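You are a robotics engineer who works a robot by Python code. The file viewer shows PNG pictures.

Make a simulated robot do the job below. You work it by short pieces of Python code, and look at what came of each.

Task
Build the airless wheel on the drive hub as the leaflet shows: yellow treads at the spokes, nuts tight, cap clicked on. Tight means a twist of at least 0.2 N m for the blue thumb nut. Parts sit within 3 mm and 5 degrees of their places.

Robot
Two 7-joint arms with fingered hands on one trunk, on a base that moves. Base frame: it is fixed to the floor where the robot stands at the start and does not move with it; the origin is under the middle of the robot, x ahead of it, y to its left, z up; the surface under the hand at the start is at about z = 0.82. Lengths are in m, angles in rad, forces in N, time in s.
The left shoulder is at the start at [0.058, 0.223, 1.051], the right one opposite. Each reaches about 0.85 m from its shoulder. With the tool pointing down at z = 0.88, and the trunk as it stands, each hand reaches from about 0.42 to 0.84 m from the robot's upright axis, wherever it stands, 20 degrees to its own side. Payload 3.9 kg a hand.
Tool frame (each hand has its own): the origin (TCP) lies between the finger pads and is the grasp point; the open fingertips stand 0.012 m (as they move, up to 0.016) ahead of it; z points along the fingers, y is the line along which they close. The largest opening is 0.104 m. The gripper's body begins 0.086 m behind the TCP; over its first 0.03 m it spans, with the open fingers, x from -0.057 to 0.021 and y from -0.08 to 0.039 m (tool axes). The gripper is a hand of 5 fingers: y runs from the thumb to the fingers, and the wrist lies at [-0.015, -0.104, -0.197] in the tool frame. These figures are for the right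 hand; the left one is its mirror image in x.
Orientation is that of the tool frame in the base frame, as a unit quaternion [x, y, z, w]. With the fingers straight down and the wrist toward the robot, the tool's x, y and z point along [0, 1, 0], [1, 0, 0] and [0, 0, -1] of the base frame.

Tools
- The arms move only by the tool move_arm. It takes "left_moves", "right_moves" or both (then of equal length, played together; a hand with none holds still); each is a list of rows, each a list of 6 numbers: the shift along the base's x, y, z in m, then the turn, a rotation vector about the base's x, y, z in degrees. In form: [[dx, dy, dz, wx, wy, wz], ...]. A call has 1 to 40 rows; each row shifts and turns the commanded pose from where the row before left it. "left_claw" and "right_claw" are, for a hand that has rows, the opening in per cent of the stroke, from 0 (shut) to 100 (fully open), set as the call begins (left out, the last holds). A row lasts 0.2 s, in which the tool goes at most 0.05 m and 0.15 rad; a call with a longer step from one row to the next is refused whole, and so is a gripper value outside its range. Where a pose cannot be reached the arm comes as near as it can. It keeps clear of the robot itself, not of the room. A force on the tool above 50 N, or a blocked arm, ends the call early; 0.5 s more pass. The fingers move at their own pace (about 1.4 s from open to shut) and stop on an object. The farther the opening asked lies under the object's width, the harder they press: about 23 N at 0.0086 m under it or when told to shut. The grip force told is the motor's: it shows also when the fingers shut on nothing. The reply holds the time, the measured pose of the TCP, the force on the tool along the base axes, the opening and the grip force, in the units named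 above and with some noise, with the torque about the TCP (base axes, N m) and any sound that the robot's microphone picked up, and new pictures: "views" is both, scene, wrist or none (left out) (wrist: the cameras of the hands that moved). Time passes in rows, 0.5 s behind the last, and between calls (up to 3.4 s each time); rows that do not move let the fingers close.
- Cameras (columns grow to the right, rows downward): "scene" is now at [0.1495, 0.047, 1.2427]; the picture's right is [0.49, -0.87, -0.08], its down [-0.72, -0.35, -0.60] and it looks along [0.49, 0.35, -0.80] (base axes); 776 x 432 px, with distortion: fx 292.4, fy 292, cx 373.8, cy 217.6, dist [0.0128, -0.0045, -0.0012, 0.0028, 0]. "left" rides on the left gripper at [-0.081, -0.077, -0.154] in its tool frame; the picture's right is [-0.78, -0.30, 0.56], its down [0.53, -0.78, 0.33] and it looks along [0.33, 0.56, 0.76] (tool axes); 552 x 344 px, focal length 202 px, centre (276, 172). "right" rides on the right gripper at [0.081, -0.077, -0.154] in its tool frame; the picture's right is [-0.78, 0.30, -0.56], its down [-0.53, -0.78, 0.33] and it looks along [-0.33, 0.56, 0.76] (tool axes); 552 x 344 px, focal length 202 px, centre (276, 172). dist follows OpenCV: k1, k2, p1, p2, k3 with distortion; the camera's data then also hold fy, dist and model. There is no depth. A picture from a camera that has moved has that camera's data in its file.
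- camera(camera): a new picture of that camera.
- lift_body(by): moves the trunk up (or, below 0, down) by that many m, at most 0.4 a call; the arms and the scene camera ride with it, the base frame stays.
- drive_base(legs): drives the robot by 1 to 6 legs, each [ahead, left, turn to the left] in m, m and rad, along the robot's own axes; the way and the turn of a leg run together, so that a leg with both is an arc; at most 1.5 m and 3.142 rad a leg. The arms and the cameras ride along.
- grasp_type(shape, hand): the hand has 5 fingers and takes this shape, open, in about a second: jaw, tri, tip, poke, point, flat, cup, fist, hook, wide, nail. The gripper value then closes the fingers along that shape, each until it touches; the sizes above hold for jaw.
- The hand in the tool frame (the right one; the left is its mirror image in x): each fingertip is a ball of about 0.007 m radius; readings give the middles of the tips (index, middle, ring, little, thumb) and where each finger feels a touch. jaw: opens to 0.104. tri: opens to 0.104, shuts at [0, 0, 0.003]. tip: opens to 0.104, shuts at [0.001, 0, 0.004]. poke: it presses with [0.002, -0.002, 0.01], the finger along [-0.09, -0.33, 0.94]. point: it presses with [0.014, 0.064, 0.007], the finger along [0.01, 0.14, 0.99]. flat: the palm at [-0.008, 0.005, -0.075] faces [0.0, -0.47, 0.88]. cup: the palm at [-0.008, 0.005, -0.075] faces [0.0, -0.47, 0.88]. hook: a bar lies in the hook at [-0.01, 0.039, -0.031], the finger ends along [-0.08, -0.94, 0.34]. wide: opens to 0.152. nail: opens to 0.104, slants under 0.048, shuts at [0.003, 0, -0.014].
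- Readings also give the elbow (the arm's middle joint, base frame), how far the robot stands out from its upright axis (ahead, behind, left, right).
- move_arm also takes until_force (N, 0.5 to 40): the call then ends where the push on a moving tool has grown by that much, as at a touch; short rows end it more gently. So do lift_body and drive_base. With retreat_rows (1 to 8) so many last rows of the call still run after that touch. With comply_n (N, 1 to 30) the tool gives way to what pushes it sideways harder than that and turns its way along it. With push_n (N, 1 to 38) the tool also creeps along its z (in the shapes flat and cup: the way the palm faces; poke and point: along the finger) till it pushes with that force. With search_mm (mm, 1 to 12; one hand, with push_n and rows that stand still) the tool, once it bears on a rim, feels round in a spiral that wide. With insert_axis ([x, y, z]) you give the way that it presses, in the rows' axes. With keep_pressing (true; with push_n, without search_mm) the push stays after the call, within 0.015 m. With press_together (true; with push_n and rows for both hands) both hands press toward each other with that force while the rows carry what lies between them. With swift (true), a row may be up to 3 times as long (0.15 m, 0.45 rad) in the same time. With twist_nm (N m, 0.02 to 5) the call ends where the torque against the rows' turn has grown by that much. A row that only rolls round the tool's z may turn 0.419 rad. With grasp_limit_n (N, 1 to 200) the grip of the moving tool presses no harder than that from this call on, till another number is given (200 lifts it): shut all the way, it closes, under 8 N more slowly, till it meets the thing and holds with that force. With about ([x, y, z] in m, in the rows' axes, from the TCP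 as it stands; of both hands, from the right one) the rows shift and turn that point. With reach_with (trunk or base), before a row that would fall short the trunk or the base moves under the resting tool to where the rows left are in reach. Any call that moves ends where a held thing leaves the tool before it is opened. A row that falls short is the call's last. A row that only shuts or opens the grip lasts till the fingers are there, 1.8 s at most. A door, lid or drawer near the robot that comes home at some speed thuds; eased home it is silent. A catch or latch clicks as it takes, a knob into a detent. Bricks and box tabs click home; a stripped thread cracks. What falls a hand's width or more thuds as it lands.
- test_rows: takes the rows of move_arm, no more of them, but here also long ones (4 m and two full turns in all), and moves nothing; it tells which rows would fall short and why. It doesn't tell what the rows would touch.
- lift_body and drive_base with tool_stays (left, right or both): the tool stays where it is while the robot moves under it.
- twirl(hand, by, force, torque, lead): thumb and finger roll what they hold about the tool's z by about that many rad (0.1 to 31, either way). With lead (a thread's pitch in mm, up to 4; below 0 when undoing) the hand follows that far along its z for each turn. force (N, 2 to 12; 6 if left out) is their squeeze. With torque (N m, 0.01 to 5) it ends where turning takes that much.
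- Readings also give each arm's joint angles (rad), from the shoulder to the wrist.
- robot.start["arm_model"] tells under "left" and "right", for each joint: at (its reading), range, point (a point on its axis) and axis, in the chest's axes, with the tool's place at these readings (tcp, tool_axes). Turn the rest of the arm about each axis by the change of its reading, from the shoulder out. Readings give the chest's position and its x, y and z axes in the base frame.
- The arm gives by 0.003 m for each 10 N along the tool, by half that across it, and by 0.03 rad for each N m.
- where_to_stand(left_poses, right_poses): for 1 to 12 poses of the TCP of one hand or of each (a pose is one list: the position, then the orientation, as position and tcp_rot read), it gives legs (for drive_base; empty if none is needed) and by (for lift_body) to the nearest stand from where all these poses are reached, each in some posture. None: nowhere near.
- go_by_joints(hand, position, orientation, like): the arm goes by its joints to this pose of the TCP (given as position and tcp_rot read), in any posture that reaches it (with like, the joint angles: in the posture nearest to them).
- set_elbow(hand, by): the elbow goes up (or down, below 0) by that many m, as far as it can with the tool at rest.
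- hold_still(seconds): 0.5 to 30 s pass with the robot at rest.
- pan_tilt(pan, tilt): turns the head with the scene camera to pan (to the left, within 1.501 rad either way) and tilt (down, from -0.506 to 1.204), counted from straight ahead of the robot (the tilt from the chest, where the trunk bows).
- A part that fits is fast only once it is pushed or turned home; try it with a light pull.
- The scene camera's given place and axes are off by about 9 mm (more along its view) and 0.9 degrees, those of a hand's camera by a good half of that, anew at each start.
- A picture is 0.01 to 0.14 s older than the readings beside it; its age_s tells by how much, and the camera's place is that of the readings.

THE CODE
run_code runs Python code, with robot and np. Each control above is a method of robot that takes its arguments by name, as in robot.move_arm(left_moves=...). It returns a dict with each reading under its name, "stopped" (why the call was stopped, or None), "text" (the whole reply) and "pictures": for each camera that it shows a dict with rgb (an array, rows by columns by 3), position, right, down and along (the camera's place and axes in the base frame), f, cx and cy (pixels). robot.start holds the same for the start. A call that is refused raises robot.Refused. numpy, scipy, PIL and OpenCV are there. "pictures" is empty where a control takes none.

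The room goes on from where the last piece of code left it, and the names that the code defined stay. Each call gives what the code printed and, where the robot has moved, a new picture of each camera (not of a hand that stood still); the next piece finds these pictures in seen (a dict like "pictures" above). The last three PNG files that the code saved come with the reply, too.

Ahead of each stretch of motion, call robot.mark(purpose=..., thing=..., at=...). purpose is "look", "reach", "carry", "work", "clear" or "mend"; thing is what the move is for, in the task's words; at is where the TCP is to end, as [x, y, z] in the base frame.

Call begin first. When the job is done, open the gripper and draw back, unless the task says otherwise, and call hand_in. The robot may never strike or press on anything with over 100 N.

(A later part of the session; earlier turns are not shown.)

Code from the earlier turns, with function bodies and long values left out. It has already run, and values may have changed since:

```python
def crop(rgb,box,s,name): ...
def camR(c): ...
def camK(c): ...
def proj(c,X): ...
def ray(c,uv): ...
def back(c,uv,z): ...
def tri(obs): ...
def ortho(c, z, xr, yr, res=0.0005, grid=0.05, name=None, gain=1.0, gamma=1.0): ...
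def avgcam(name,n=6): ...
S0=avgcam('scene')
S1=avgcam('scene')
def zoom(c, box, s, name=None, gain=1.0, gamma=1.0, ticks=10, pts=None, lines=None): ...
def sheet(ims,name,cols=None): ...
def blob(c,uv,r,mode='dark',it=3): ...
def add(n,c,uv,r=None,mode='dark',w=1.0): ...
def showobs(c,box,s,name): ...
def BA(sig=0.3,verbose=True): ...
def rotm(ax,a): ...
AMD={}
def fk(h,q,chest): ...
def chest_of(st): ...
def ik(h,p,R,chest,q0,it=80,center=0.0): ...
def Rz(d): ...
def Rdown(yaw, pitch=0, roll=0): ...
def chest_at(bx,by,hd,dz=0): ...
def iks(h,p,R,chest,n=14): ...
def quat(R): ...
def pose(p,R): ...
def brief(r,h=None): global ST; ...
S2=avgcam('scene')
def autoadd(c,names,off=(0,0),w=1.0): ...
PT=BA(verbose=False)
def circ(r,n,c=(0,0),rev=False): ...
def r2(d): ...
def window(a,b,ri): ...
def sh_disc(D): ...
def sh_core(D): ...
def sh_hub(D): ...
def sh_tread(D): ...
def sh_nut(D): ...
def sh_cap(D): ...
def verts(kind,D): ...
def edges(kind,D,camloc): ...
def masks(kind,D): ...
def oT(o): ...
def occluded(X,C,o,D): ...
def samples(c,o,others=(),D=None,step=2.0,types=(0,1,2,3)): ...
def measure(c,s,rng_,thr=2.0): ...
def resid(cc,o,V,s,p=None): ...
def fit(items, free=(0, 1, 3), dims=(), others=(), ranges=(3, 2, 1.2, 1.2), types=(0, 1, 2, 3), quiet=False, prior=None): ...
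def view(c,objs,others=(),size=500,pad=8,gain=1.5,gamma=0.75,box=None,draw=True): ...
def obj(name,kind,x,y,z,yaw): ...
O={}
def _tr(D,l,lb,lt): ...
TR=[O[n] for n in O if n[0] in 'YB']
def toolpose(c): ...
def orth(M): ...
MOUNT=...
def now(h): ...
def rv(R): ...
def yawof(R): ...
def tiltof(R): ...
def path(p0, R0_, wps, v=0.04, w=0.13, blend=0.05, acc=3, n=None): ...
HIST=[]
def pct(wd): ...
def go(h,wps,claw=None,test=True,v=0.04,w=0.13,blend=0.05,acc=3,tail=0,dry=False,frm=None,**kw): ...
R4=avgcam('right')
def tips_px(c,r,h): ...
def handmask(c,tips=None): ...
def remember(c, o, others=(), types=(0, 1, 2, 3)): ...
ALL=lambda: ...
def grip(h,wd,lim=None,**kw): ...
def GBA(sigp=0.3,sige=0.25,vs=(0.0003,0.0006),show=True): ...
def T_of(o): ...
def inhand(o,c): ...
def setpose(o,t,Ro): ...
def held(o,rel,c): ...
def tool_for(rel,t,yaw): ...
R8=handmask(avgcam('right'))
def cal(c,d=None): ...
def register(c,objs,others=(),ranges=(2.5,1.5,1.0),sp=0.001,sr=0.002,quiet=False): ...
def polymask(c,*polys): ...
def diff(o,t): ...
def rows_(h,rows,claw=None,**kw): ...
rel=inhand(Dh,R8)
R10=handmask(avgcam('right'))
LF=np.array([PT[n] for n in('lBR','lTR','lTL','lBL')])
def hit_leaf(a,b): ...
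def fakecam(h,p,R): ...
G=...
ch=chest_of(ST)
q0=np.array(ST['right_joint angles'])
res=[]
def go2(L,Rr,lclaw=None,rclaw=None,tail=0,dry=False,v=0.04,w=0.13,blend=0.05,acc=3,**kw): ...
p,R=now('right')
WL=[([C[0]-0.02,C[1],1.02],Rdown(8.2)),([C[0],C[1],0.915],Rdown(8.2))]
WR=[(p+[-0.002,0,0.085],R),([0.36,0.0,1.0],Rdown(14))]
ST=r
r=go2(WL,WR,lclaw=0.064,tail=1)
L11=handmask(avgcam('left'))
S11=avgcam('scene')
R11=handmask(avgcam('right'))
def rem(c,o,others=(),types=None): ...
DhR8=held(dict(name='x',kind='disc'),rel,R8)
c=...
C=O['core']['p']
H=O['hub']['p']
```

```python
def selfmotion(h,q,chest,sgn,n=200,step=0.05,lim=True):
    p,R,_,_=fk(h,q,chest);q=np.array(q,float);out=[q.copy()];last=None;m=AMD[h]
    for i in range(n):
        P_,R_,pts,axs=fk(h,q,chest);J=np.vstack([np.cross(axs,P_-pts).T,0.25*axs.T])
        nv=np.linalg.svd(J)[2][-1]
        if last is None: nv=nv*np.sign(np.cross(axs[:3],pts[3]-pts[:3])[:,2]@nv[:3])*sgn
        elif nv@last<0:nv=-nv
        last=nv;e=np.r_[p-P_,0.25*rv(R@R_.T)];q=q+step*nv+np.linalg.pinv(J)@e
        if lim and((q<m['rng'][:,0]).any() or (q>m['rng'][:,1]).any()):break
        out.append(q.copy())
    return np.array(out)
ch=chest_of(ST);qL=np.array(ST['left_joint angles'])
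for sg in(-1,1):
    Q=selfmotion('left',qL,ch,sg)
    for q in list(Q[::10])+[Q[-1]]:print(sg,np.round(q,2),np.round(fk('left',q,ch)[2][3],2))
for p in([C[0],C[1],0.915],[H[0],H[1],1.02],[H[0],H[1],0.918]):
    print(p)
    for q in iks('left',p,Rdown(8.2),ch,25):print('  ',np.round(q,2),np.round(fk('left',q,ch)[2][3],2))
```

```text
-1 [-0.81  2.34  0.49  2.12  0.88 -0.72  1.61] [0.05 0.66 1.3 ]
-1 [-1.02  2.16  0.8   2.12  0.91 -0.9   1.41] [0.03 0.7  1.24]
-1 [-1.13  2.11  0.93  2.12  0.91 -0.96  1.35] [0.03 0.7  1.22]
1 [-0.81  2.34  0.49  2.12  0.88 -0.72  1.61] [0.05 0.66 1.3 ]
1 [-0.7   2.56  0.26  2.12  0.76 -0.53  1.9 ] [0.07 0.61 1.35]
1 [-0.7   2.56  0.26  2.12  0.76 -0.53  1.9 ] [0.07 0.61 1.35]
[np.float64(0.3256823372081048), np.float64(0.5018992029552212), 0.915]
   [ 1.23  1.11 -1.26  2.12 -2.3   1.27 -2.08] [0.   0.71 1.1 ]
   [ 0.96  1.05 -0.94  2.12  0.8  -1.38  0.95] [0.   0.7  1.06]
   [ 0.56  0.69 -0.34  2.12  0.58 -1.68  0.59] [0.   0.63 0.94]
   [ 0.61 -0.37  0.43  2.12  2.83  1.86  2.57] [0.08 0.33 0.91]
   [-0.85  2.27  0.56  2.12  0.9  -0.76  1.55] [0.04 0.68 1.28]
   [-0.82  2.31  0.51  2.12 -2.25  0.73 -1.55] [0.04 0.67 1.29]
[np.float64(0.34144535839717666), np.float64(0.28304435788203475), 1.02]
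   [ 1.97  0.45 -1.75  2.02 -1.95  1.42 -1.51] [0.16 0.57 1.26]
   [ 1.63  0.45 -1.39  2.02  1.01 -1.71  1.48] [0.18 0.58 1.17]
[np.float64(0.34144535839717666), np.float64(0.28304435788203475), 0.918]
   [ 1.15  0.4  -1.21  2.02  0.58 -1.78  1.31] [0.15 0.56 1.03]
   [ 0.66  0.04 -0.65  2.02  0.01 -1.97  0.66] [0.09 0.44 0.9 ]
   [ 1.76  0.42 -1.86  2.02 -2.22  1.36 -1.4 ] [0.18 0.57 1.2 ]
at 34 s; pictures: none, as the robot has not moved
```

```python
for z0 in(0.915,0.97,1.0):
  qa,e=ik('left',np.array([C[0],C[1],z0]),Rdown(8.2),ch,qL)
  qb,e=ik('left',np.array([C[0],C[1],z0]),Rdown(8.2),ch,[1.2,1.1,-1.2,2.1,0.9,-1.3,1.0])
  Q=np.vstack([selfmotion('left',qb,ch,1,40)[::10]])
  for qb in Q:
    Pp=np.array([fk('left',qa+(qb-qa)*t,ch)[0] for t in np.linspace(0,1,21)])-[C[0],C[1],z0]
    print(z0,np.round(qb,2),'min',Pp.min(0),'max',Pp.max(0))
```

```text
0.915 [ 1.18  1.1  -1.21  2.12  0.84 -1.29  1.04] min [-0.0819 -0.0001 -0.0202] max [-0.      0.2052  0.0483]
0.915 [ 1.48  1.13 -1.57  2.12  0.87 -1.18  1.14] min [-0.0878 -0.0001 -0.0244] max [-0.      0.2101  0.0496]
0.915 [ 1.79  1.1  -1.94  2.12  0.9  -1.06  1.25] min [-0.0923 -0.0001 -0.031 ] max [-0.      0.2107  0.0486]
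0.915 [ 2.08  1.02 -2.29  2.12  0.91 -0.93  1.38] min [-0.0927 -0.0113 -0.04  ] max [-0.      0.2058  0.0456]
0.97 [ 1.29  1.1  -1.15  2.13  0.97 -1.4   1.  ] min [-0.0752 -0.0001 -0.0229] max [-0.      0.1874  0.0413]
0.97 [ 1.59  1.13 -1.51  2.13  1.02 -1.27  1.08] min [-0.0805 -0.0001 -0.0266] max [-0.      0.1925  0.0426]
0.97 [ 1.9   1.12 -1.87  2.13  1.06 -1.15  1.16] min [-0.0836 -0.0001 -0.032 ] max [-0.      0.1937  0.0433]
0.97 [ 2.2   1.04 -2.23  2.13  1.1  -1.    1.25] min [-0.0833 -0.0107 -0.0386] max [-0.      0.1895  0.0409]
0.97 [ 2.44  0.89 -2.56  2.13  1.12 -0.8   1.37] min [-0.0777 -0.0523 -0.0455] max [-0.      0.178   0.0357]
1.0 [ 1.35  1.09 -1.12  2.13  1.04 -1.46  0.98] min [-0.0741 -0.0001 -0.0256] max [-0.      0.1808  0.038 ]
1.0 [ 1.66  1.13 -1.48  2.13  1.1  -1.32  1.05] min [-0.0792 -0.     -0.0286] max [-0.      0.1859  0.0402]
1.0 [ 1.96  1.12 -1.84  2.13  1.15 -1.2   1.12] min [-0.0818 -0.     -0.0336] max [-0.      0.1875  0.041 ]
1.0 [ 2.26  1.05 -2.2   2.13  1.19 -1.04  1.19] min [-0.0809 -0.0103 -0.0391] max [-0.      0.1839  0.039 ]
1.0 [ 2.51  0.91 -2.54  2.13  1.24 -0.84  1.28] min [-0.0749 -0.0501 -0.0445] max [-0.      0.1733  0.0351]
at 34 s; pictures: none, as the robot has not moved
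```

```python
robot.mark(purpose='reach',thing='white wheel core (arm posture that also reaches the hub)',at=[C[0],C[1],0.874])
r=go('left',[([C[0],C[1],0.975],Rdown(8.2))],acc=2)
r=robot.go_by_joints(hand='left',position=[float(C[0]),float(C[1]),0.95],orientation=[float(x) for x in quat(Rdown(8.2))],like=[1.45,1.12,-1.42,2.13,0.97,-1.28,1.07]);brief(r)
print(now('left'))
T=go('left',[([C[0],C[1],0.874],Rdown(8.2)),([C[0],C[1]-0.01,1.02],Rdown(8.2)),([H[0],H[1],1.02],Rdown(8.2)),([H[0],H[1],0.918],Rdown(8.2))],dry=True,blend=0.02)
L12=handmask(avgcam('left'))
register(L12,[O['core'],O['DB']],[O['hub']])
```

```text
t 35.1 stopped None base [-0.102, 0.1912, 0.135] chest [-0.1161, 0.1864, 1.1601]
left p [0.3245, 0.5031, 0.9723] F [-0.4, -1.3, -0.1] M [-0.03, 0.01, 0.05] w 0.0642 gf 0.0 q [-0.632, 2.327, 0.475, 2.131, 1.141, -0.723, 1.421]
   left joints allow a turn about the tool's z of : [0.349, -1.571]
  at [0.325  0.5009 0.9738] err mm [-0.7 -1.  -1.2] rot err [-0.15  0.01  0.21] rows 3
t 39.6 stopped None base [-0.102, 0.1912, 0.135] chest [-0.1169, 0.1867, 1.1603]
left p [0.326, 0.5009, 0.9515] F [0.3, -0.2, -0.1] M [-0.02, -0.03, 0.01] w 0.0642 gf 0.2 q [1.417, 1.119, -1.36, 2.133, 0.955, -1.3, 1.063]
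right p [0.3645, -0.0032, 0.9975] F [-0.5, 0.1, 0.2] M [-0.01, -0.02, 0.0] w 0.059 gf 0.1 q [1.913, 1.22, -1.761, 2.224, -1.967, 1.18, -2.154]
(array([0.3251, 0.5008, 0.951 ]), array([[-0.1416,  0.9899, -0.0004],
       [ 0.9899,  0.1415, -0.0029],
       [-0.0028, -0.0008, -1.    ]]))
16 every row is in reach
left fingertips at the last pose, as now bent (base frame): [[0.382, 0.281, 0.913], [0.379, 0.299, 0.913], [0.332, 0.308, 0.972], [0.329, 0.318, 0.979], [0.302, 0.278, 0.914]]
reg left shift(base) mm [ 1.8 -0.7  1.4] rot [-0.    0.16  0.01] [('core', 857, 0.14), ('DB', 707, 0.27)]
at 40 s; pictures: scene, left
```

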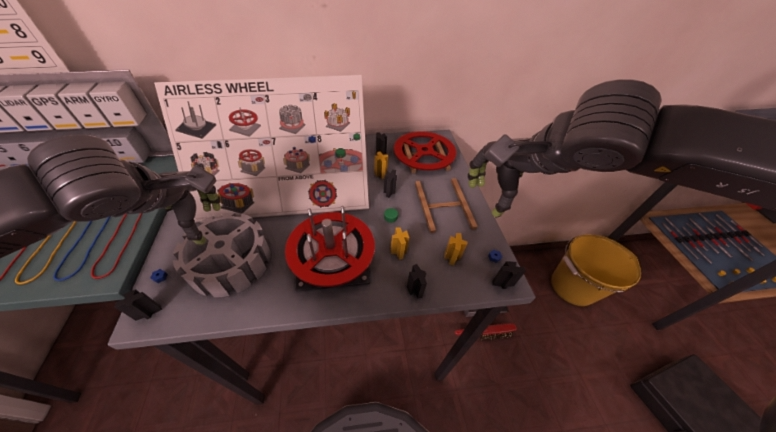

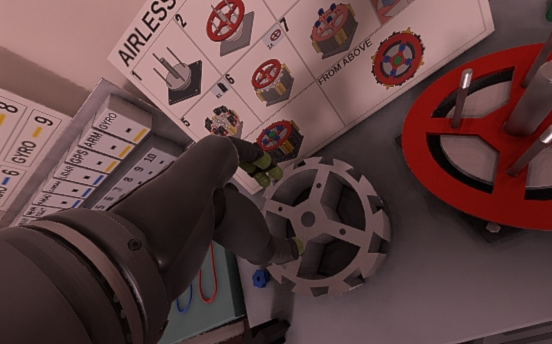

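```python
def tp(c):
    d=c.get('dv',np.zeros(6));return toolpose(cal(c,d))
def relgo(h,c,wps,**kw):
    # waypoints in the registered world frame; start from the registered tool pose of picture c
    return go(h,wps,frm=tp(c),**kw)
print(tp(L12)[0])
r=relgo('left',L12,[([C[0],C[1],0.875],Rdown(8.2))],v=0.025,acc=2,tail=1)
L13=handmask(avgcam('left'));register(L13,[O['core'],O['DB']],[O['hub']]);print(tp(L13)[0]-C[:3])
if r['stopped'] is None and np.abs(tp(L13)[0]-[C[0],C[1],0.875]).max()<0.0025:
    r=grip('left',0.030)
L14=handmask(avgcam('left'));register(L14,[O['DB'],O['hub']])
Ch=dict(name='Ch',kind='core',p=C.copy());fit([(Ch,[L14])],(0,1,2,3,4,5),ranges=(3,2,1.2))
sheet([view(L14,[Ch],size=800)],'a.png')
```

```text
[0.3265 0.5001 0.9522]
t 41.0 stopped None base [-0.102, 0.1912, 0.135] chest [-0.117, 0.1867, 1.1603]
left p [0.3244, 0.5029, 0.8727] F [-0.9, -0.1, 0.4] M [-0.02, 0.01, -0.01] w 0.0642 gf 0.1 q [1.244, 1.108, -1.422, 2.093, 0.754, -1.161, 1.131]
   left joints allow a turn about the tool's z of : [3.665, -2.094]
  at [0.325  0.502  0.8738] err mm [-0.7  0.1 -1.2] rot err [-0.13  0.12 -0.05] rows 6
reg left shift(base) mm [0.2 0.9 0.8] rot [-0.04  0.12 -0.04] [('core', 858, 0.19), ('DB', 634, 0.22)]
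[-0.0007  0.0008 -0.0049]
t 42.4 stopped None base [-0.102, 0.1912, 0.135] chest [-0.117, 0.1866, 1.1604]
left p [0.3246, 0.503, 0.8731] F [1.0, 0.8, 1.7] M [0.04, -0.15, 0.06] w 0.0349 gf 16.4 q [1.243, 1.11, -1.421, 2.094, 0.75, -1.161, 1.133]
   left_mean force : [0.37, -0.11, 0.06]
   left_touch : [[-0.0115, 0.0228, 0.0077], [0.0073, 0.0234, 0.0107], None, None, [-0.0016, -0.024, 0.0022]]
   right_mean force : [-0.01, 0.02, -0.08]
   left joints allow a turn about the tool's z of : [3.665, -2.094]
[[-0.0076  0.0223  0.0029]
 [ 0.0089  0.0263  0.0043]
 [-0.0009 -0.0251  0.002 ]]
reg left shift(base) mm [-0.1  0.1 -2.2] rot [-0.43 -0.4  -0.38] [('DB', 600, 0.31), ('hub', 164, 0.33)]
Ch [0.3267 0.5039 0.8767] [ 4.89 -0.2  -0.5 ] res [(868, 0.2)]
at 42 s; pictures: scene, left, a.png
```

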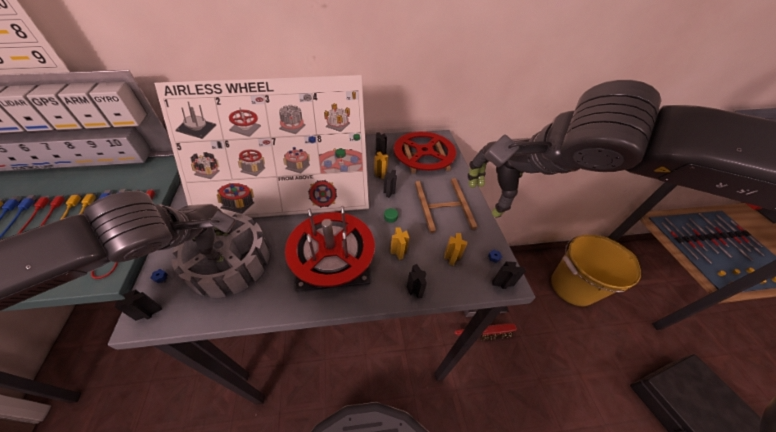

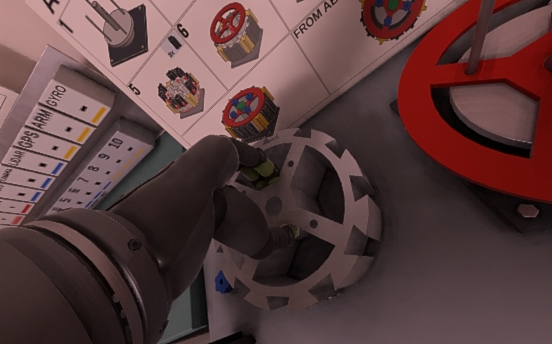

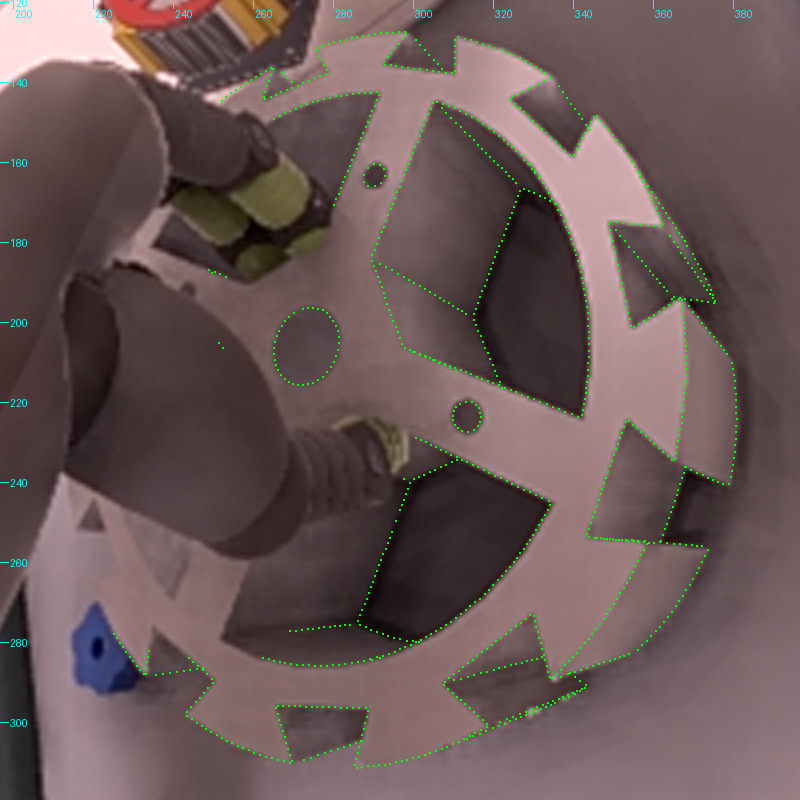

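```python
robot.mark(purpose='carry',thing='white wheel core',at=[H[0],H[1],0.92])
relC=inhand(Ch,cal(L14,L14['dv']))
r=rows_('left',[[0,0,0.003,0,0,0],[0,0,0.008,0,0,0],[0,0,0.009,0,0,0],[0]*6,[0]*6],claw=0.026)
L15=handmask(avgcam('left'))
Ch=held(dict(name='Ch',kind='core'),relC,L15);fit([(Ch,[L15])],(0,1,2,3,4,5),ranges=(4,3,2,1.2))
print(relC[0],inhand(Ch,L15)[0])
sheet([view(L15,[Ch],size=800)],'a.png')
```

```text
t 43.5 stopped None base [-0.102, 0.1912, 0.135] chest [-0.1167, 0.1869, 1.1603]
left p [0.3241, 0.5037, 0.8925] F [0.0, 0.4, -3.3] M [0.01, 0.01, -0.09] w 0.0335 gf 19.2 q [1.276, 1.115, -1.395, 2.117, 0.796, -1.204, 1.115]
   left_mean force : [0.13, -0.04, -3.27]
   left_touch : [[-0.0102, 0.0222, 0.0071], [0.0102, 0.0246, 0.0116], None, None, [0.0009, -0.0231, 0.0021]]
   right_mean force : [0.18, -0.28, -0.2]
   left joints allow a turn about the tool's z of : [3.84, -1.92]
  at [0.3243 0.5026 0.895 ] yaw 8.27 tilt [ 0.1  -0.24]
Ch [0.3236 0.5059 0.899 ] [ 1.46 -0.42  0.68] res [(903, 0.17)]
[ 0.0013 -0.0002 -0.0045] [ 0.0033 -0.0002 -0.004 ]
at 44 s; pictures: scene, left, a.png
```

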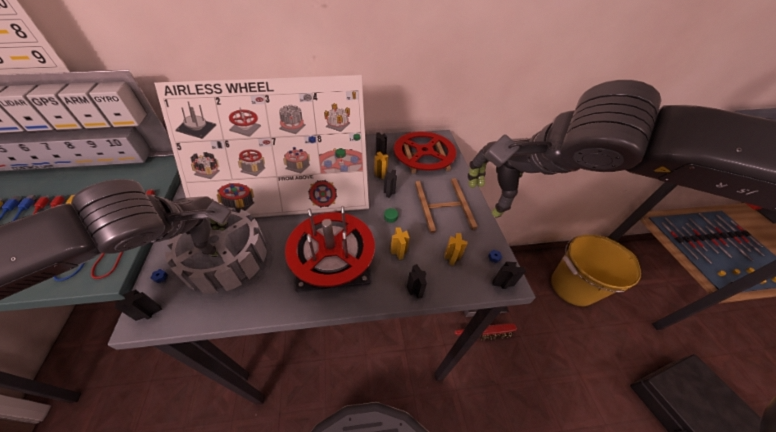

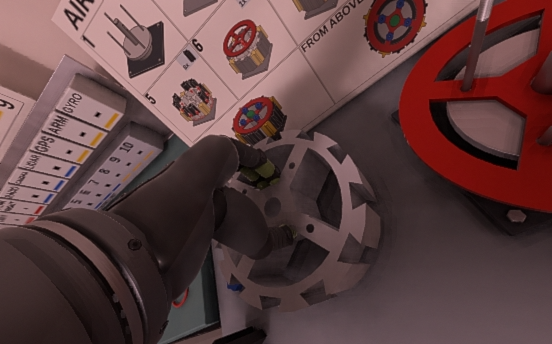

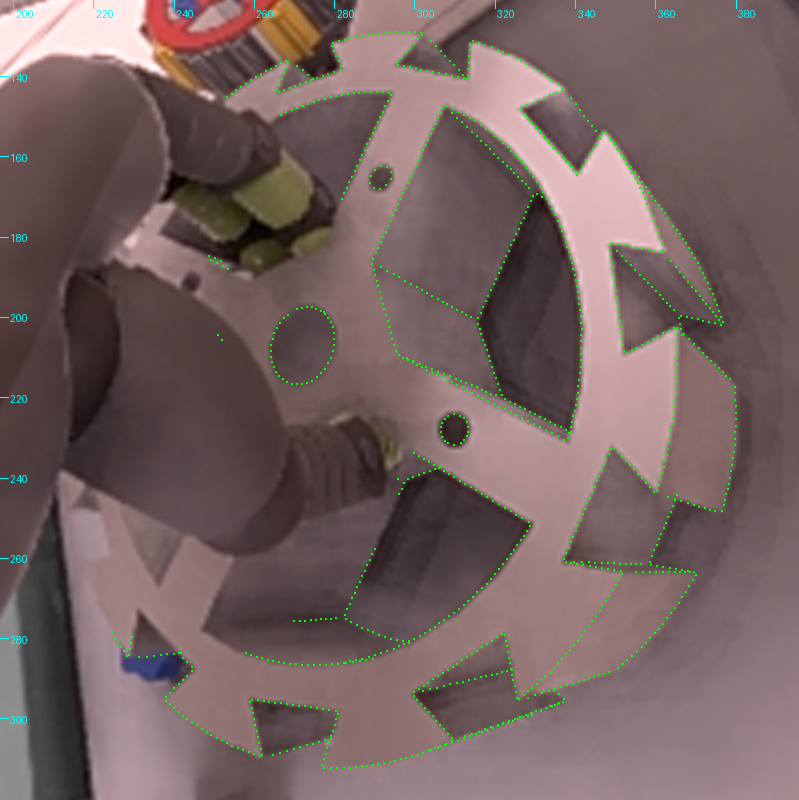

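```python
relC=inhand(Ch,L15)
HY=8.2
pt,Rt=tool_for(relC,[H[0],H[1],1.012],HY);p,R=now('left')
r=go('left',[([p[0],p[1],1.03],R),(pt+[0,0,0.022],Rt),(pt,Rt)],v=0.025,blend=0.035,tail=2)
L16=handmask(avgcam('left'));S16=avgcam('scene');R16=handmask(avgcam('right'))
Ch=held(dict(name='Ch',kind='core'),relC,L16);fit([(Ch,[L16])],(0,1,2,3,4,5),ranges=(4,3,2,1.2))
sheet([view(L16,[Ch,O['DB'],O['hub']],size=800),view(S16,[Ch,O['DB'],O['hub']],size=800)],'a.png')
```

```text
t 48.0 stopped None base [-0.102, 0.1912, 0.135] chest [-0.1141, 0.1853, 1.1578]
left p [0.3437, 0.28, 1.0056] F [-0.2, -0.6, -3.0] M [-0.02, -0.01, -0.03] w 0.0329 gf 18.9 q [1.66, 0.4, -1.457, 2.0, 0.99, -1.751, 1.627]
   left_mean force : [0.02, -0.19, -3.37]
   left_touch : [[-0.0101, 0.0218, 0.008], [0.0089, 0.0242, 0.011], None, None, [-0.0004, -0.0224, 0.0028]]
   right_mean force : [-0.21, -0.1, 0.2]
   left joints allow a turn about the tool's z of : [4.189, -2.094]
  at [0.3434 0.2793 1.0074] err mm [ 0.8 -0.6 -0.7] rot err [ 0.02  0.06 -0.17] rows 20
Ch [0.3424 0.2822 1.011 ] [8.93 0.37 0.15] res [(903, 0.19)]
at 48 s; pictures: scene, left, a.png
```

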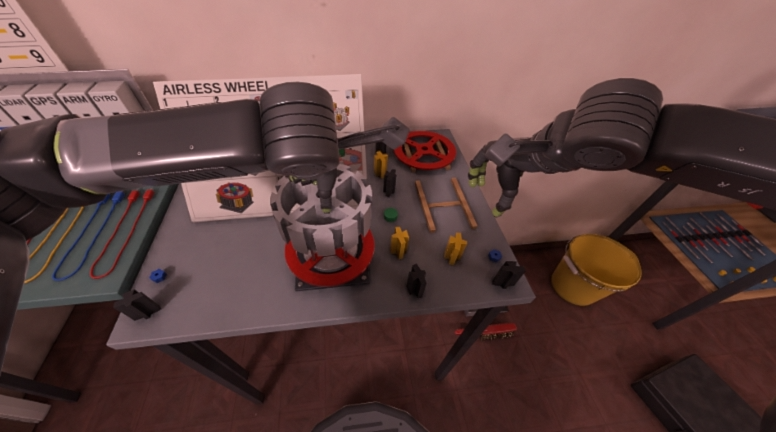

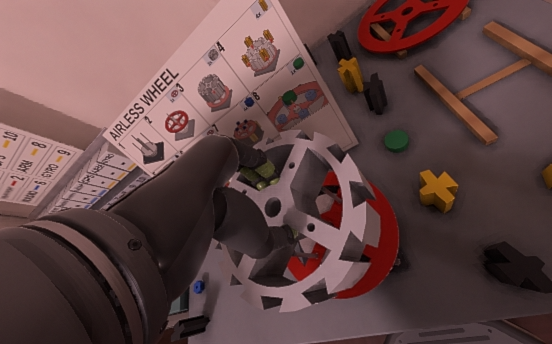

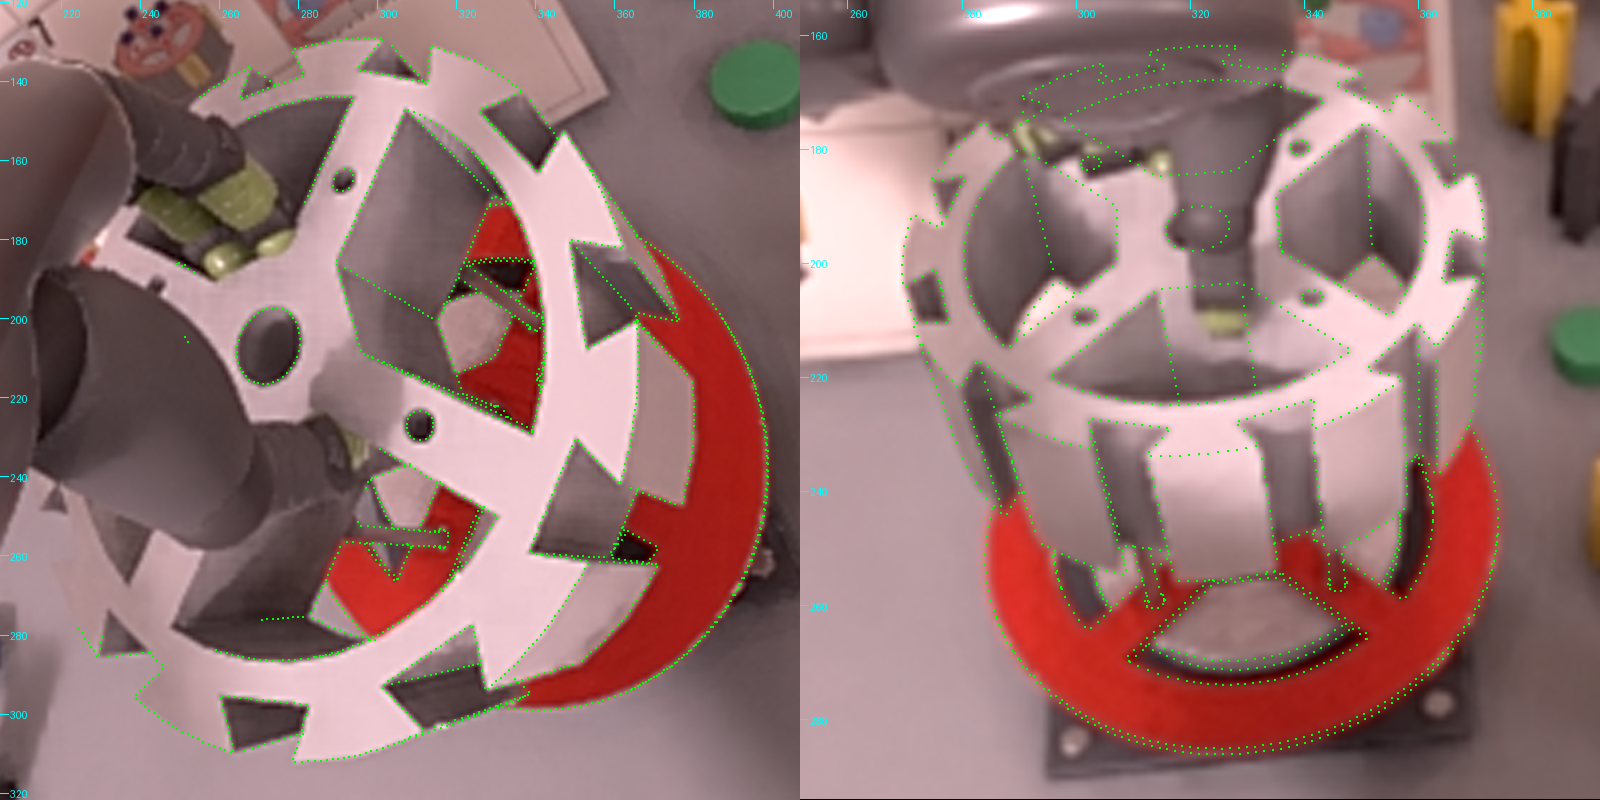

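```python
polymask(S16,[(260,150),(338,150),(338,168),(343,172),(333,184),(331,214),(318,214),(317,186),(300,186),(288,178),(262,170)])
polymask(S16,[(335,118),(412,118),(412,146),(335,152)])
register(L16,[O[n] for n in('DB','hub','Y1','B1','B3','Y3','D2')],[Ch]);register(S16,[O[n] for n in('DB','Y1','Y2','B1','B2')],[Ch,O['hub']]);register(R16,[O[n] for n in('DB','Y1','Y2','B1')],[Ch,O['hub']])
def bottom(o,h): t,R=oT(o);return t-R[:,2]*h
for cs in([L16],[S16],[L16,S16]):
    t=dict(Ch);t['p']=Ch['p'].copy();fit([(t,cs)],(0,1,2,3,4,5),ranges=(2,1.2,1),quiet=True);print(diff(t,H),'bottom',np.round((bottom(t,0.06)-H[:3])*1000,1),np.degrees(t['p'][3]))
Ch=t
print(H,O['DB']['p'])
sheet([view(R16,[Ch,O['hub']],box=(0,0,160,160),size=800)],'a.png')
```

```text
reg left shift(base) mm [-0.7  0.   0.8] rot [ 0.03 -0.02 -0.09] [('DB', 275, 0.33), ('hub', 75, 0.22), ('Y1', 128, 0.18), ('B1', 168, 0.16), ('B3', 114, 0.27), ('Y3', 105, 0.38), ('D2', 384, 0.15)]
reg scene shift(base) mm [-0.3 -0.6  0.7] rot [ 0.06  0.   -0.01] [('DB', 288, 0.28), ('Y1', 90, 0.15), ('Y2', 94, 0.16), ('B1', 79, 0.14), ('B2', 88, 0.17)]
reg right shift(base) mm [-0.3 -1.5  0.8] rot [-0.01  0.21  0.06] [('DB', 341, 0.25), ('Y1', 137, 0.16), ('Y2', 108, 0.19), ('B1', 118, 0.13)]
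(array([  0.4,  -0.8, 153.1]), np.float64(0.38), array([0.38, 0.12])) bottom [ 0.3 -0.4 93.1] 8.836717046105589
(array([  0. ,  -1.2, 153.9]), np.float64(0.26), array([0.46, 0.02])) bottom [ 0.  -0.7 93.9] 8.725134040372966
(array([  0.4,  -0.9, 153.3]), np.float64(0.37), array([0.44, 0.16])) bottom [ 0.3 -0.5 93.3] 8.826863632658261
[0.3414 0.283  0.8588 0.1477 0.     0.    ] [0.3417 0.2831 0.8636 0.1421 0.     0.    ]
at 48 s; pictures: a.png
```

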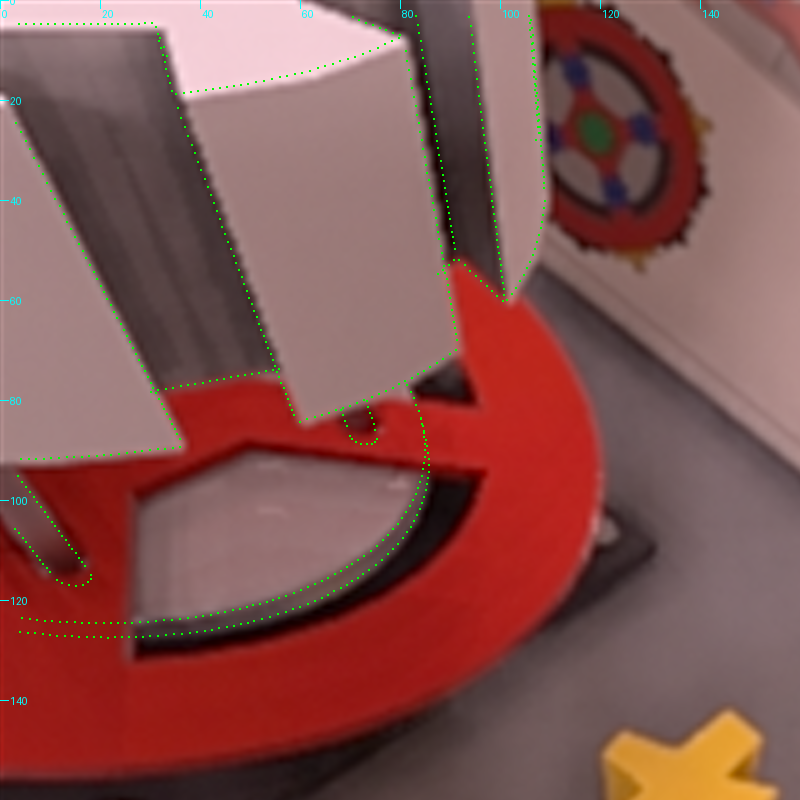

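```python
r=rows_('left',[[-0.0002,0.0009,-0.002,-0.44,-0.1,-0.6],[0,0,-0.002,0,0,0]]+[[0,0,-0.002,0,0,0]]*7+[[0,0,-0.0049,0,0,0]]*13+[[0,0,-0.002,0,0,0]]*6,until_force=5)
relC=inhand(Ch,cal(L16,L16['dv']))
L17=handmask(avgcam('left'));S17=avgcam('scene')
Ch=held(dict(name='Ch',kind='core'),relC,L17);register(L17,[O[n] for n in('DB','Y1','B1','B3','D2')],[Ch]);fit([(Ch,[L17])],(0,1,2,3,4,5),ranges=(4,3,2,1.2));print(diff(Ch,H))
sheet([view(L17,[Ch,O['DB'],O['hub']],size=800),view(S17,[Ch,O['DB'],O['hub']],size=800)],'a.png')
```

```text
t 51.0 stopped stopped in row 13 (left hand): the force on the tool changed by as much as was asked; the commanded pose now lies on the row's line, as far along as the tool got base [-0.102, 0.1912, 0.135] chest [-0.114, 0.185, 1.1578]
left p [0.3434, 0.2819, 0.9811] F [1.0, -0.8, -3.7] M [-0.01, -0.05, 0.03] w 0.0329 gf 19.1 q [1.609, 0.415, -1.484, 2.014, 0.932, -1.717, 1.635]
   left_touch : [[-0.0121, 0.0233, 0.0091], [0.0096, 0.0243, 0.011], None, None, [0.0004, -0.0226, 0.002]]
   left joints allow a turn about the tool's z of : [4.189, -2.094]
   stopped in row 13 (left hand) : the force on the tool changed by as much as was asked; the commanded pose now lies on the row's line, as far along as the tool got
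  at [0.3431 0.2809 0.9818] yaw 14.34 tilt [ 0.06 -0.79]
reg left shift(base) mm [ 0.5 -0.3  1.8] rot [0.02 0.05 0.01] [('DB', 308, 0.35), ('Y1', 140, 0.16), ('B1', 168, 0.17), ('B3', 123, 0.25), ('D2', 273, 0.14)]
Ch [0.3427 0.2836 0.9869] [7.67 0.1  1.33] res [(911, 0.19)]
(array([  1.3,   0.6, 128.1]), np.float64(-0.8), array([0.1 , 1.33]))
at 51 s; pictures: scene, left, a.png
```

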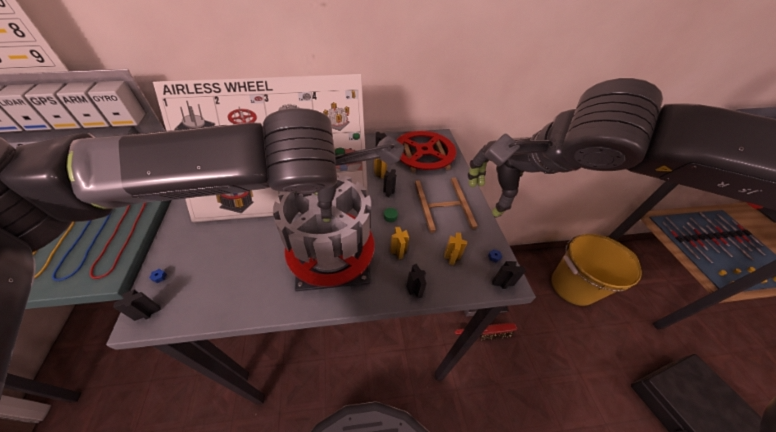

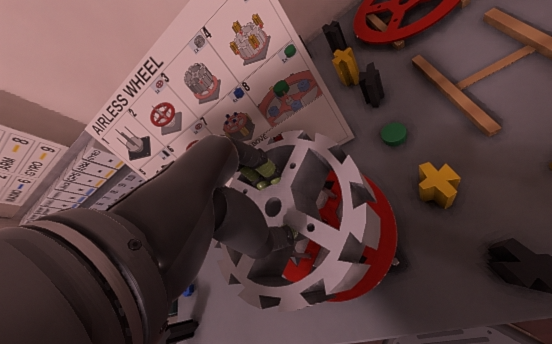

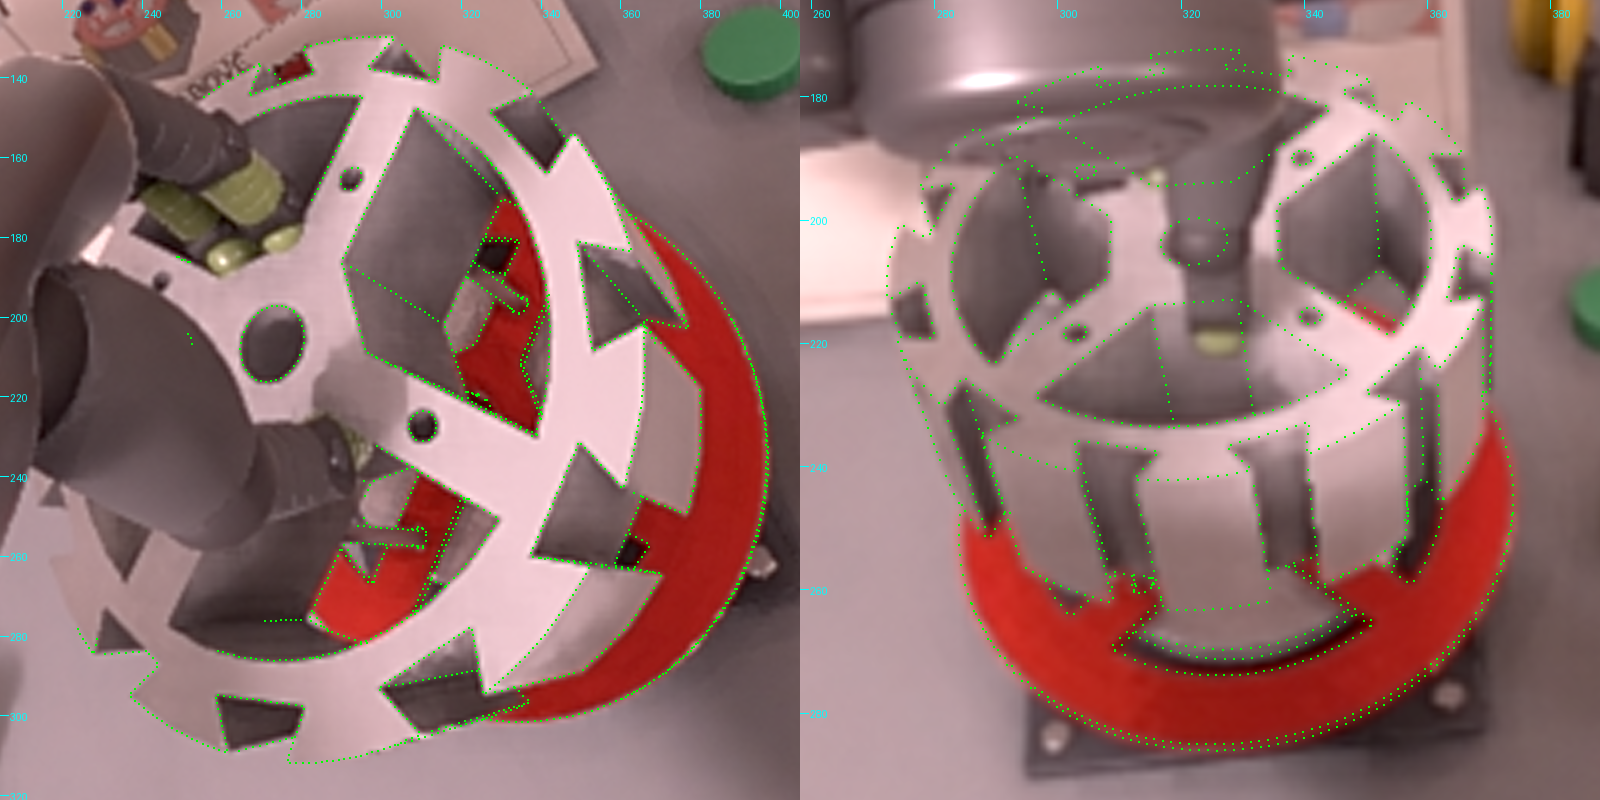

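```python
r=rows_('left',[[-0.0011,-0.0004,0,-0.1,-1.2,0.4]]+[[0,0,-0.002,0,0,0]]*4+[[0,0,-0.004,0,0,0]]*12+[[0,0,-0.002,0,0,0]]*6,until_force=7)
relC=inhand(Ch,cal(L17,L17['dv']))
L18=handmask(avgcam('left'));S18=avgcam('scene')
Ch=held(dict(name='Ch',kind='core'),relC,L18);register(L18,[O[n] for n in('Y1','B1','B3','D2')],[Ch]);fit([(Ch,[L18])],(0,1,2,3,4,5),ranges=(4,3,2,1.2));print(diff(Ch,H))
sheet([view(L18,[Ch,O['DB'],O['hub']],size=800),view(S18,[Ch,O['DB'],O['hub']],size=800)],'a.png')
```

```text
t 56.2 stopped stopped in row 23 (left hand): the force on the tool changed by as much as was asked; the commanded pose now lies on the row's line, as far along as the tool got base [-0.102, 0.1912, 0.135] chest [-0.1151, 0.1858, 1.1571]
left p [0.3431, 0.282, 0.9229] F [-0.4, -0.2, 0.9] M [0.09, -0.17, 0.11] w 0.0302 gf 22.5 q [1.517, 0.414, -1.585, 2.023, 0.777, -1.662, 1.705]
   left_touch : [[-0.0102, 0.0214, 0.0075], [0.0054, 0.023, 0.0107], None, None, [-0.0011, -0.0229, 0.004]]
   left joints allow a turn about the tool's z of : [4.189, -1.571]
   stopped in row 23 (left hand) : the force on the tool changed by as much as was asked; the commanded pose now lies on the row's line, as far along as the tool got
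  at [0.3435 0.2821 0.9246] yaw 15.16 tilt [ 0.26 -2.24]
reg left shift(base) mm [-0.3 -1.4  1.1] rot [ 0.    0.06 -0.08] [('Y1', 180, 0.16), ('B1', 141, 0.12), ('B3', 150, 0.26), ('D2', 82, 0.21)]
Ch [0.3414 0.2833 0.925 ] [ 7.27 -0.09  0.02] res [(913, 0.19)]
(array([-0.1,  0.3, 66.1]), np.float64(-1.19), array([-0.09,  0.02]))
at 56 s; pictures: scene, left, a.png
```

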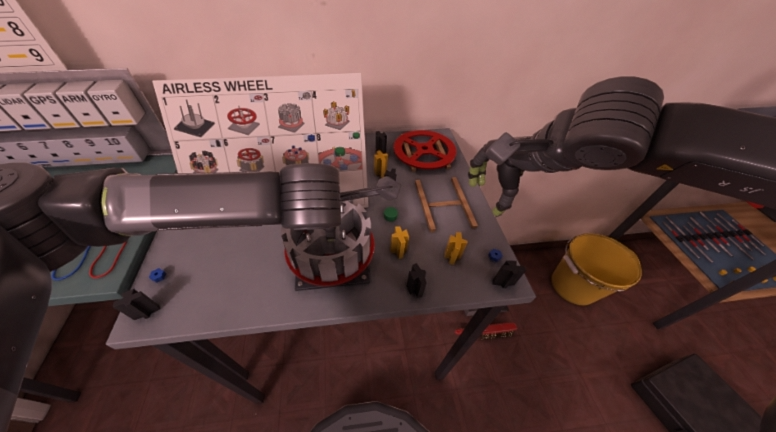

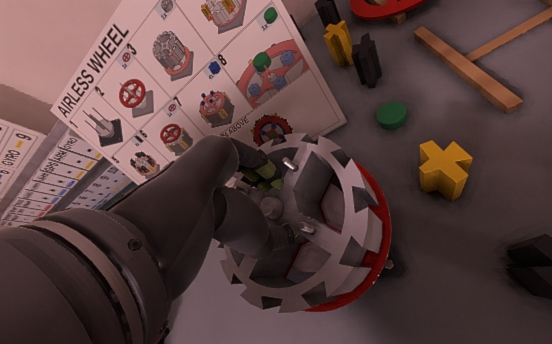

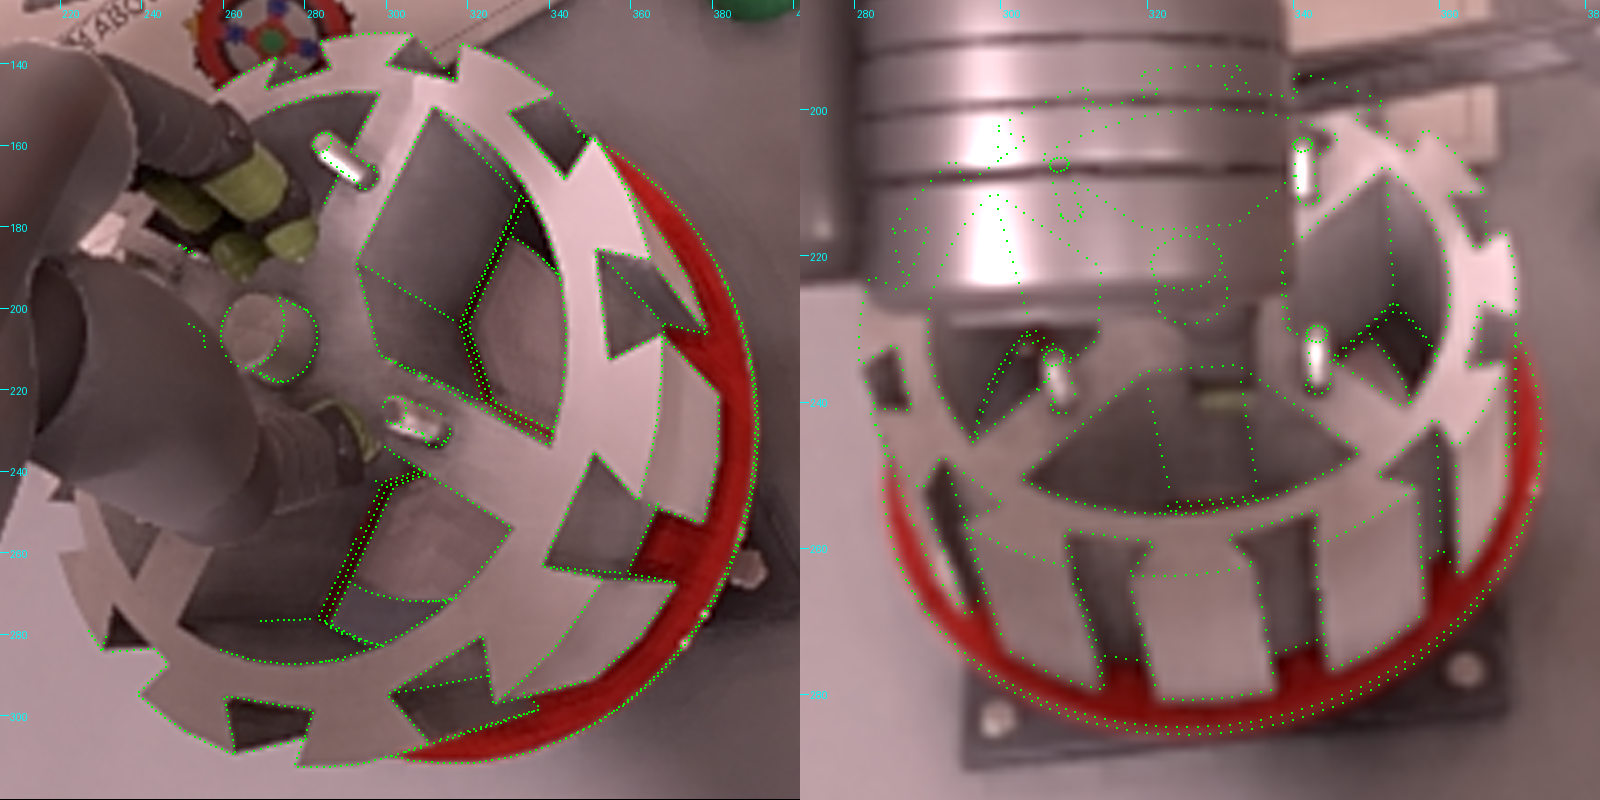

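```python
robot.mark(purpose='clear',thing='white wheel core',at=[0.27,0.56,0.99])
r=grip('left',0.056)
# the core has left its place on the table: keep the old measurements under another name
O['core0']=O.pop('core');O['core0']['name']='core0'
CO=obj('core','core',H[0],H[1],O['DB']['p'][2]+0.060,8.0)
y=O['Y1']['p'];psi=np.degrees(y[3])-90
r=robot.grasp_type(shape='tip',hand='right');ST=r;print(np.array(r['right_fingertips']))
p,R=now('left')
robot.mark(purpose='reach',thing='yellow tread',at=[y[0],y[1],0.873])
pr,Rr=now('right')
r=go2([(p+[0,0,0.075],R),([0.27,0.56,0.99],Rdown(-50))],[(pr+[0,0.002,-0.002],Rr),([y[0],y[1]-0.03,0.96],Rdown(psi)),([y[0],y[1],0.915],Rdown(psi))],dry=True)
```

```text
t 59.0 stopped None base [-0.102, 0.1912, 0.135] chest [-0.115, 0.1859, 1.1572]
left p [0.3428, 0.2822, 0.9227] F [0.1, 0.7, -0.2] M [-0.05, 0.0, 0.01] w 0.0562 gf 0.1 q [1.515, 0.414, -1.585, 2.023, 0.777, -1.663, 1.705]
   left_mean force : [0.37, 0.05, 2.89]
   right_mean force : [0.11, 0.17, 0.16]
   left joints allow a turn about the tool's z of : [4.189, -1.571]
[[-0.0078  0.0348  0.0043]
 [ 0.0084  0.0353  0.0035]
 [ 0.0004 -0.0353  0.0025]]
[[ 0.0009  0.0567  0.0031]
 [-0.0094 -0.0041 -0.0453]
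 [-0.0247 -0.0073 -0.0559]
 [-0.0361 -0.0076 -0.0622]
 [-0.0004 -0.0593  0.0018]]
13 every row is in reach
left fingertips at the last pose, as now bent (base frame): [[0.284, 0.528, 0.984], [0.297, 0.538, 0.983], [0.283, 0.581, 1.043], [0.291, 0.589, 1.05], [0.245, 0.587, 0.985]]
right fingertips at the last pose, as now bent (base frame): [[0.417, 0.151, 0.914], [0.359, 0.128, 0.963], [0.36, 0.111, 0.972], [0.361, 0.1, 0.978], [0.303, 0.124, 0.914]]
at 62 s; pictures: scene, right, left
```

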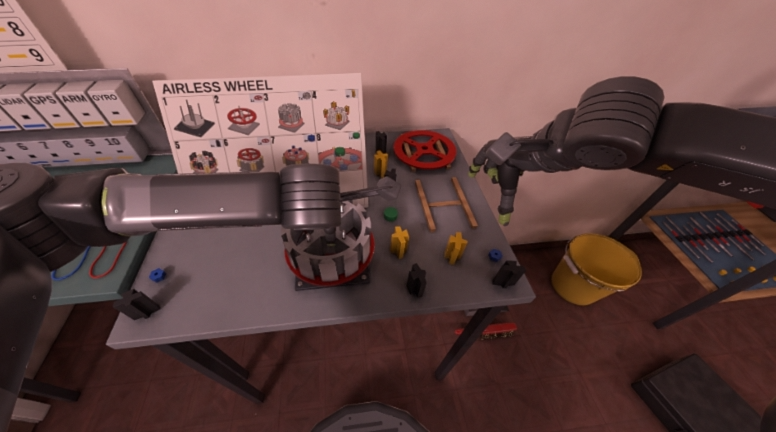

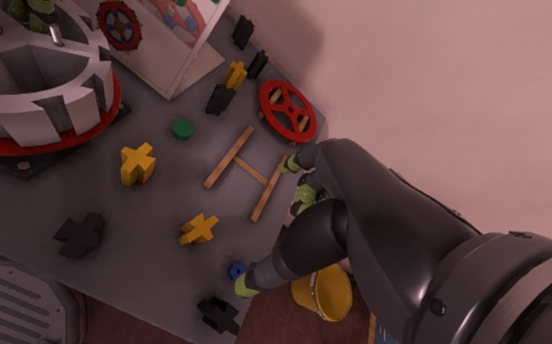

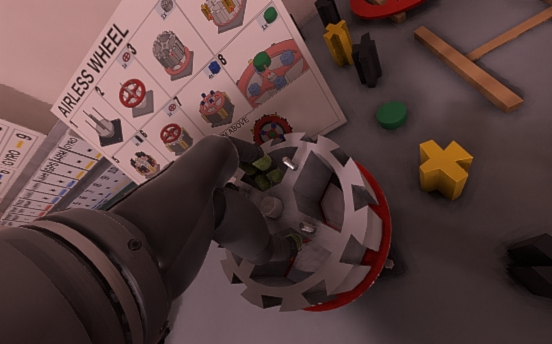

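```python
def go2(L,Rr,lclaw=None,rclaw=None,tail=0,dry=False,v=0.04,w=0.13,blend=0.05,acc=3,ldelay=0,rdelay=0,**kw):
    pl,Rl=now('left');pr,R_r=now('right')
    a,Ta=path(pl,Rl,L,v,w,blend,acc);b,Tb=path(pr,R_r,Rr,v,w,blend,acc)
    a=[[0.]*6]*ldelay+a;b=[[0.]*6]*rdelay+b;Ta=[Ta[0]]*ldelay+Ta;Tb=[Tb[0]]*rdelay+Tb;n=max(len(a),len(b))+tail
    a+=[[0.]*6]*(n-len(a));b+=[[0.]*6]*(n-len(b));Ta+=[Ta[-1]]*(n+1-len(Ta));Tb+=[Tb[-1]]*(n+1-len(Tb))
    key=lambda h,T:np.array([T[0]+T[1]@x for x in(MOUNT[h][0],[0,0,0],[0,0.04,-0.04],[0,-0.05,-0.1],[0,-0.104,-0.197])])
    gap=min(np.linalg.norm(key('left',x)[:,None]-key('right',y_)[None],axis=2).min() for x,y_ in zip(Ta,Tb))
    t=robot.test_rows(left_moves=a,right_moves=b)['text']
    if dry:print(n,'gap',gap,t);return
    if 'every row is in reach' not in t or gap<0.1:print(gap,t);raise RuntimeError('rows fall short')
    k=dict(left_moves=a,right_moves=b);k.update(kw)
    if lclaw is not None:k['left_claw']=pct(lclaw)
    if rclaw is not None:k['right_claw']=pct(rclaw)
    r=robot.move_arm(**k);brief(r)
    for h,W in(('left',L),('right',Rr)):
        p,R=now(h);HIST.append((h,r,p,R));print('  ',h,'err mm',np.round((p-W[-1][0])*1000,1),'rot',np.round(np.degrees(rv(R@W[-1][1].T)),2))
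    return r
r=go2([(p+[0,0,0.075],R),([0.27,0.56,0.99],Rdown(-50))],[([y[0],y[1]-0.02,0.965],Rdown(psi)),([y[0],y[1],0.915],Rdown(psi))],rclaw=0.062,rdelay=6,tail=1)
print(np.array(r['right_fingertips']))
R19=handmask(avgcam('right'));L19=handmask(avgcam('left'));S19=avgcam('scene')
WH=[O['core'],O['DB'],O['hub']]
sheet([view(R19,[O['Y1']],size=520),view(R19,WH,size=520,box=(0,0,220,220)),view(L19,WH,size=520),view(S19,WH,size=520)],'a.png',2)
```

```text
t 69.4 stopped None base [-0.102, 0.1912, 0.135] chest [-0.1165, 0.1873, 1.1599]
left p [0.267, 0.5591, 0.989] F [-0.2, 0.4, -0.1] M [0.02, 0.05, 0.02] w 0.0559 gf 0.0 q [1.491, 1.386, -1.328, 1.901, 1.913, -1.124, -0.56]
right p [0.3607, 0.1365, 0.9148] F [0.1, 0.0, -0.3] M [0.02, 0.01, -0.01] w 0.0623 gf 0.1 q [1.698, 0.749, -1.819, 2.149, -2.286, 1.248, -1.672]
   left joints allow a turn about the tool's z of : [2.618, -3.142]
   right joints allow a turn about the tool's z of : [5.236, -0.873]
   left err mm [-2.4 -1.4 -0.2] rot [-0.09  0.08 -0.26]
   right err mm [-1.4 -1.3  0.4] rot [0.15 0.08 0.04]
[[-0.0003  0.0376  0.0044]
 [-0.0094 -0.0047 -0.047 ]
 [-0.0252 -0.0076 -0.0549]
 [-0.0368 -0.0078 -0.0602]
 [ 0.     -0.0395  0.0025]]
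at 69 s; pictures: scene, right, left, a.png
```

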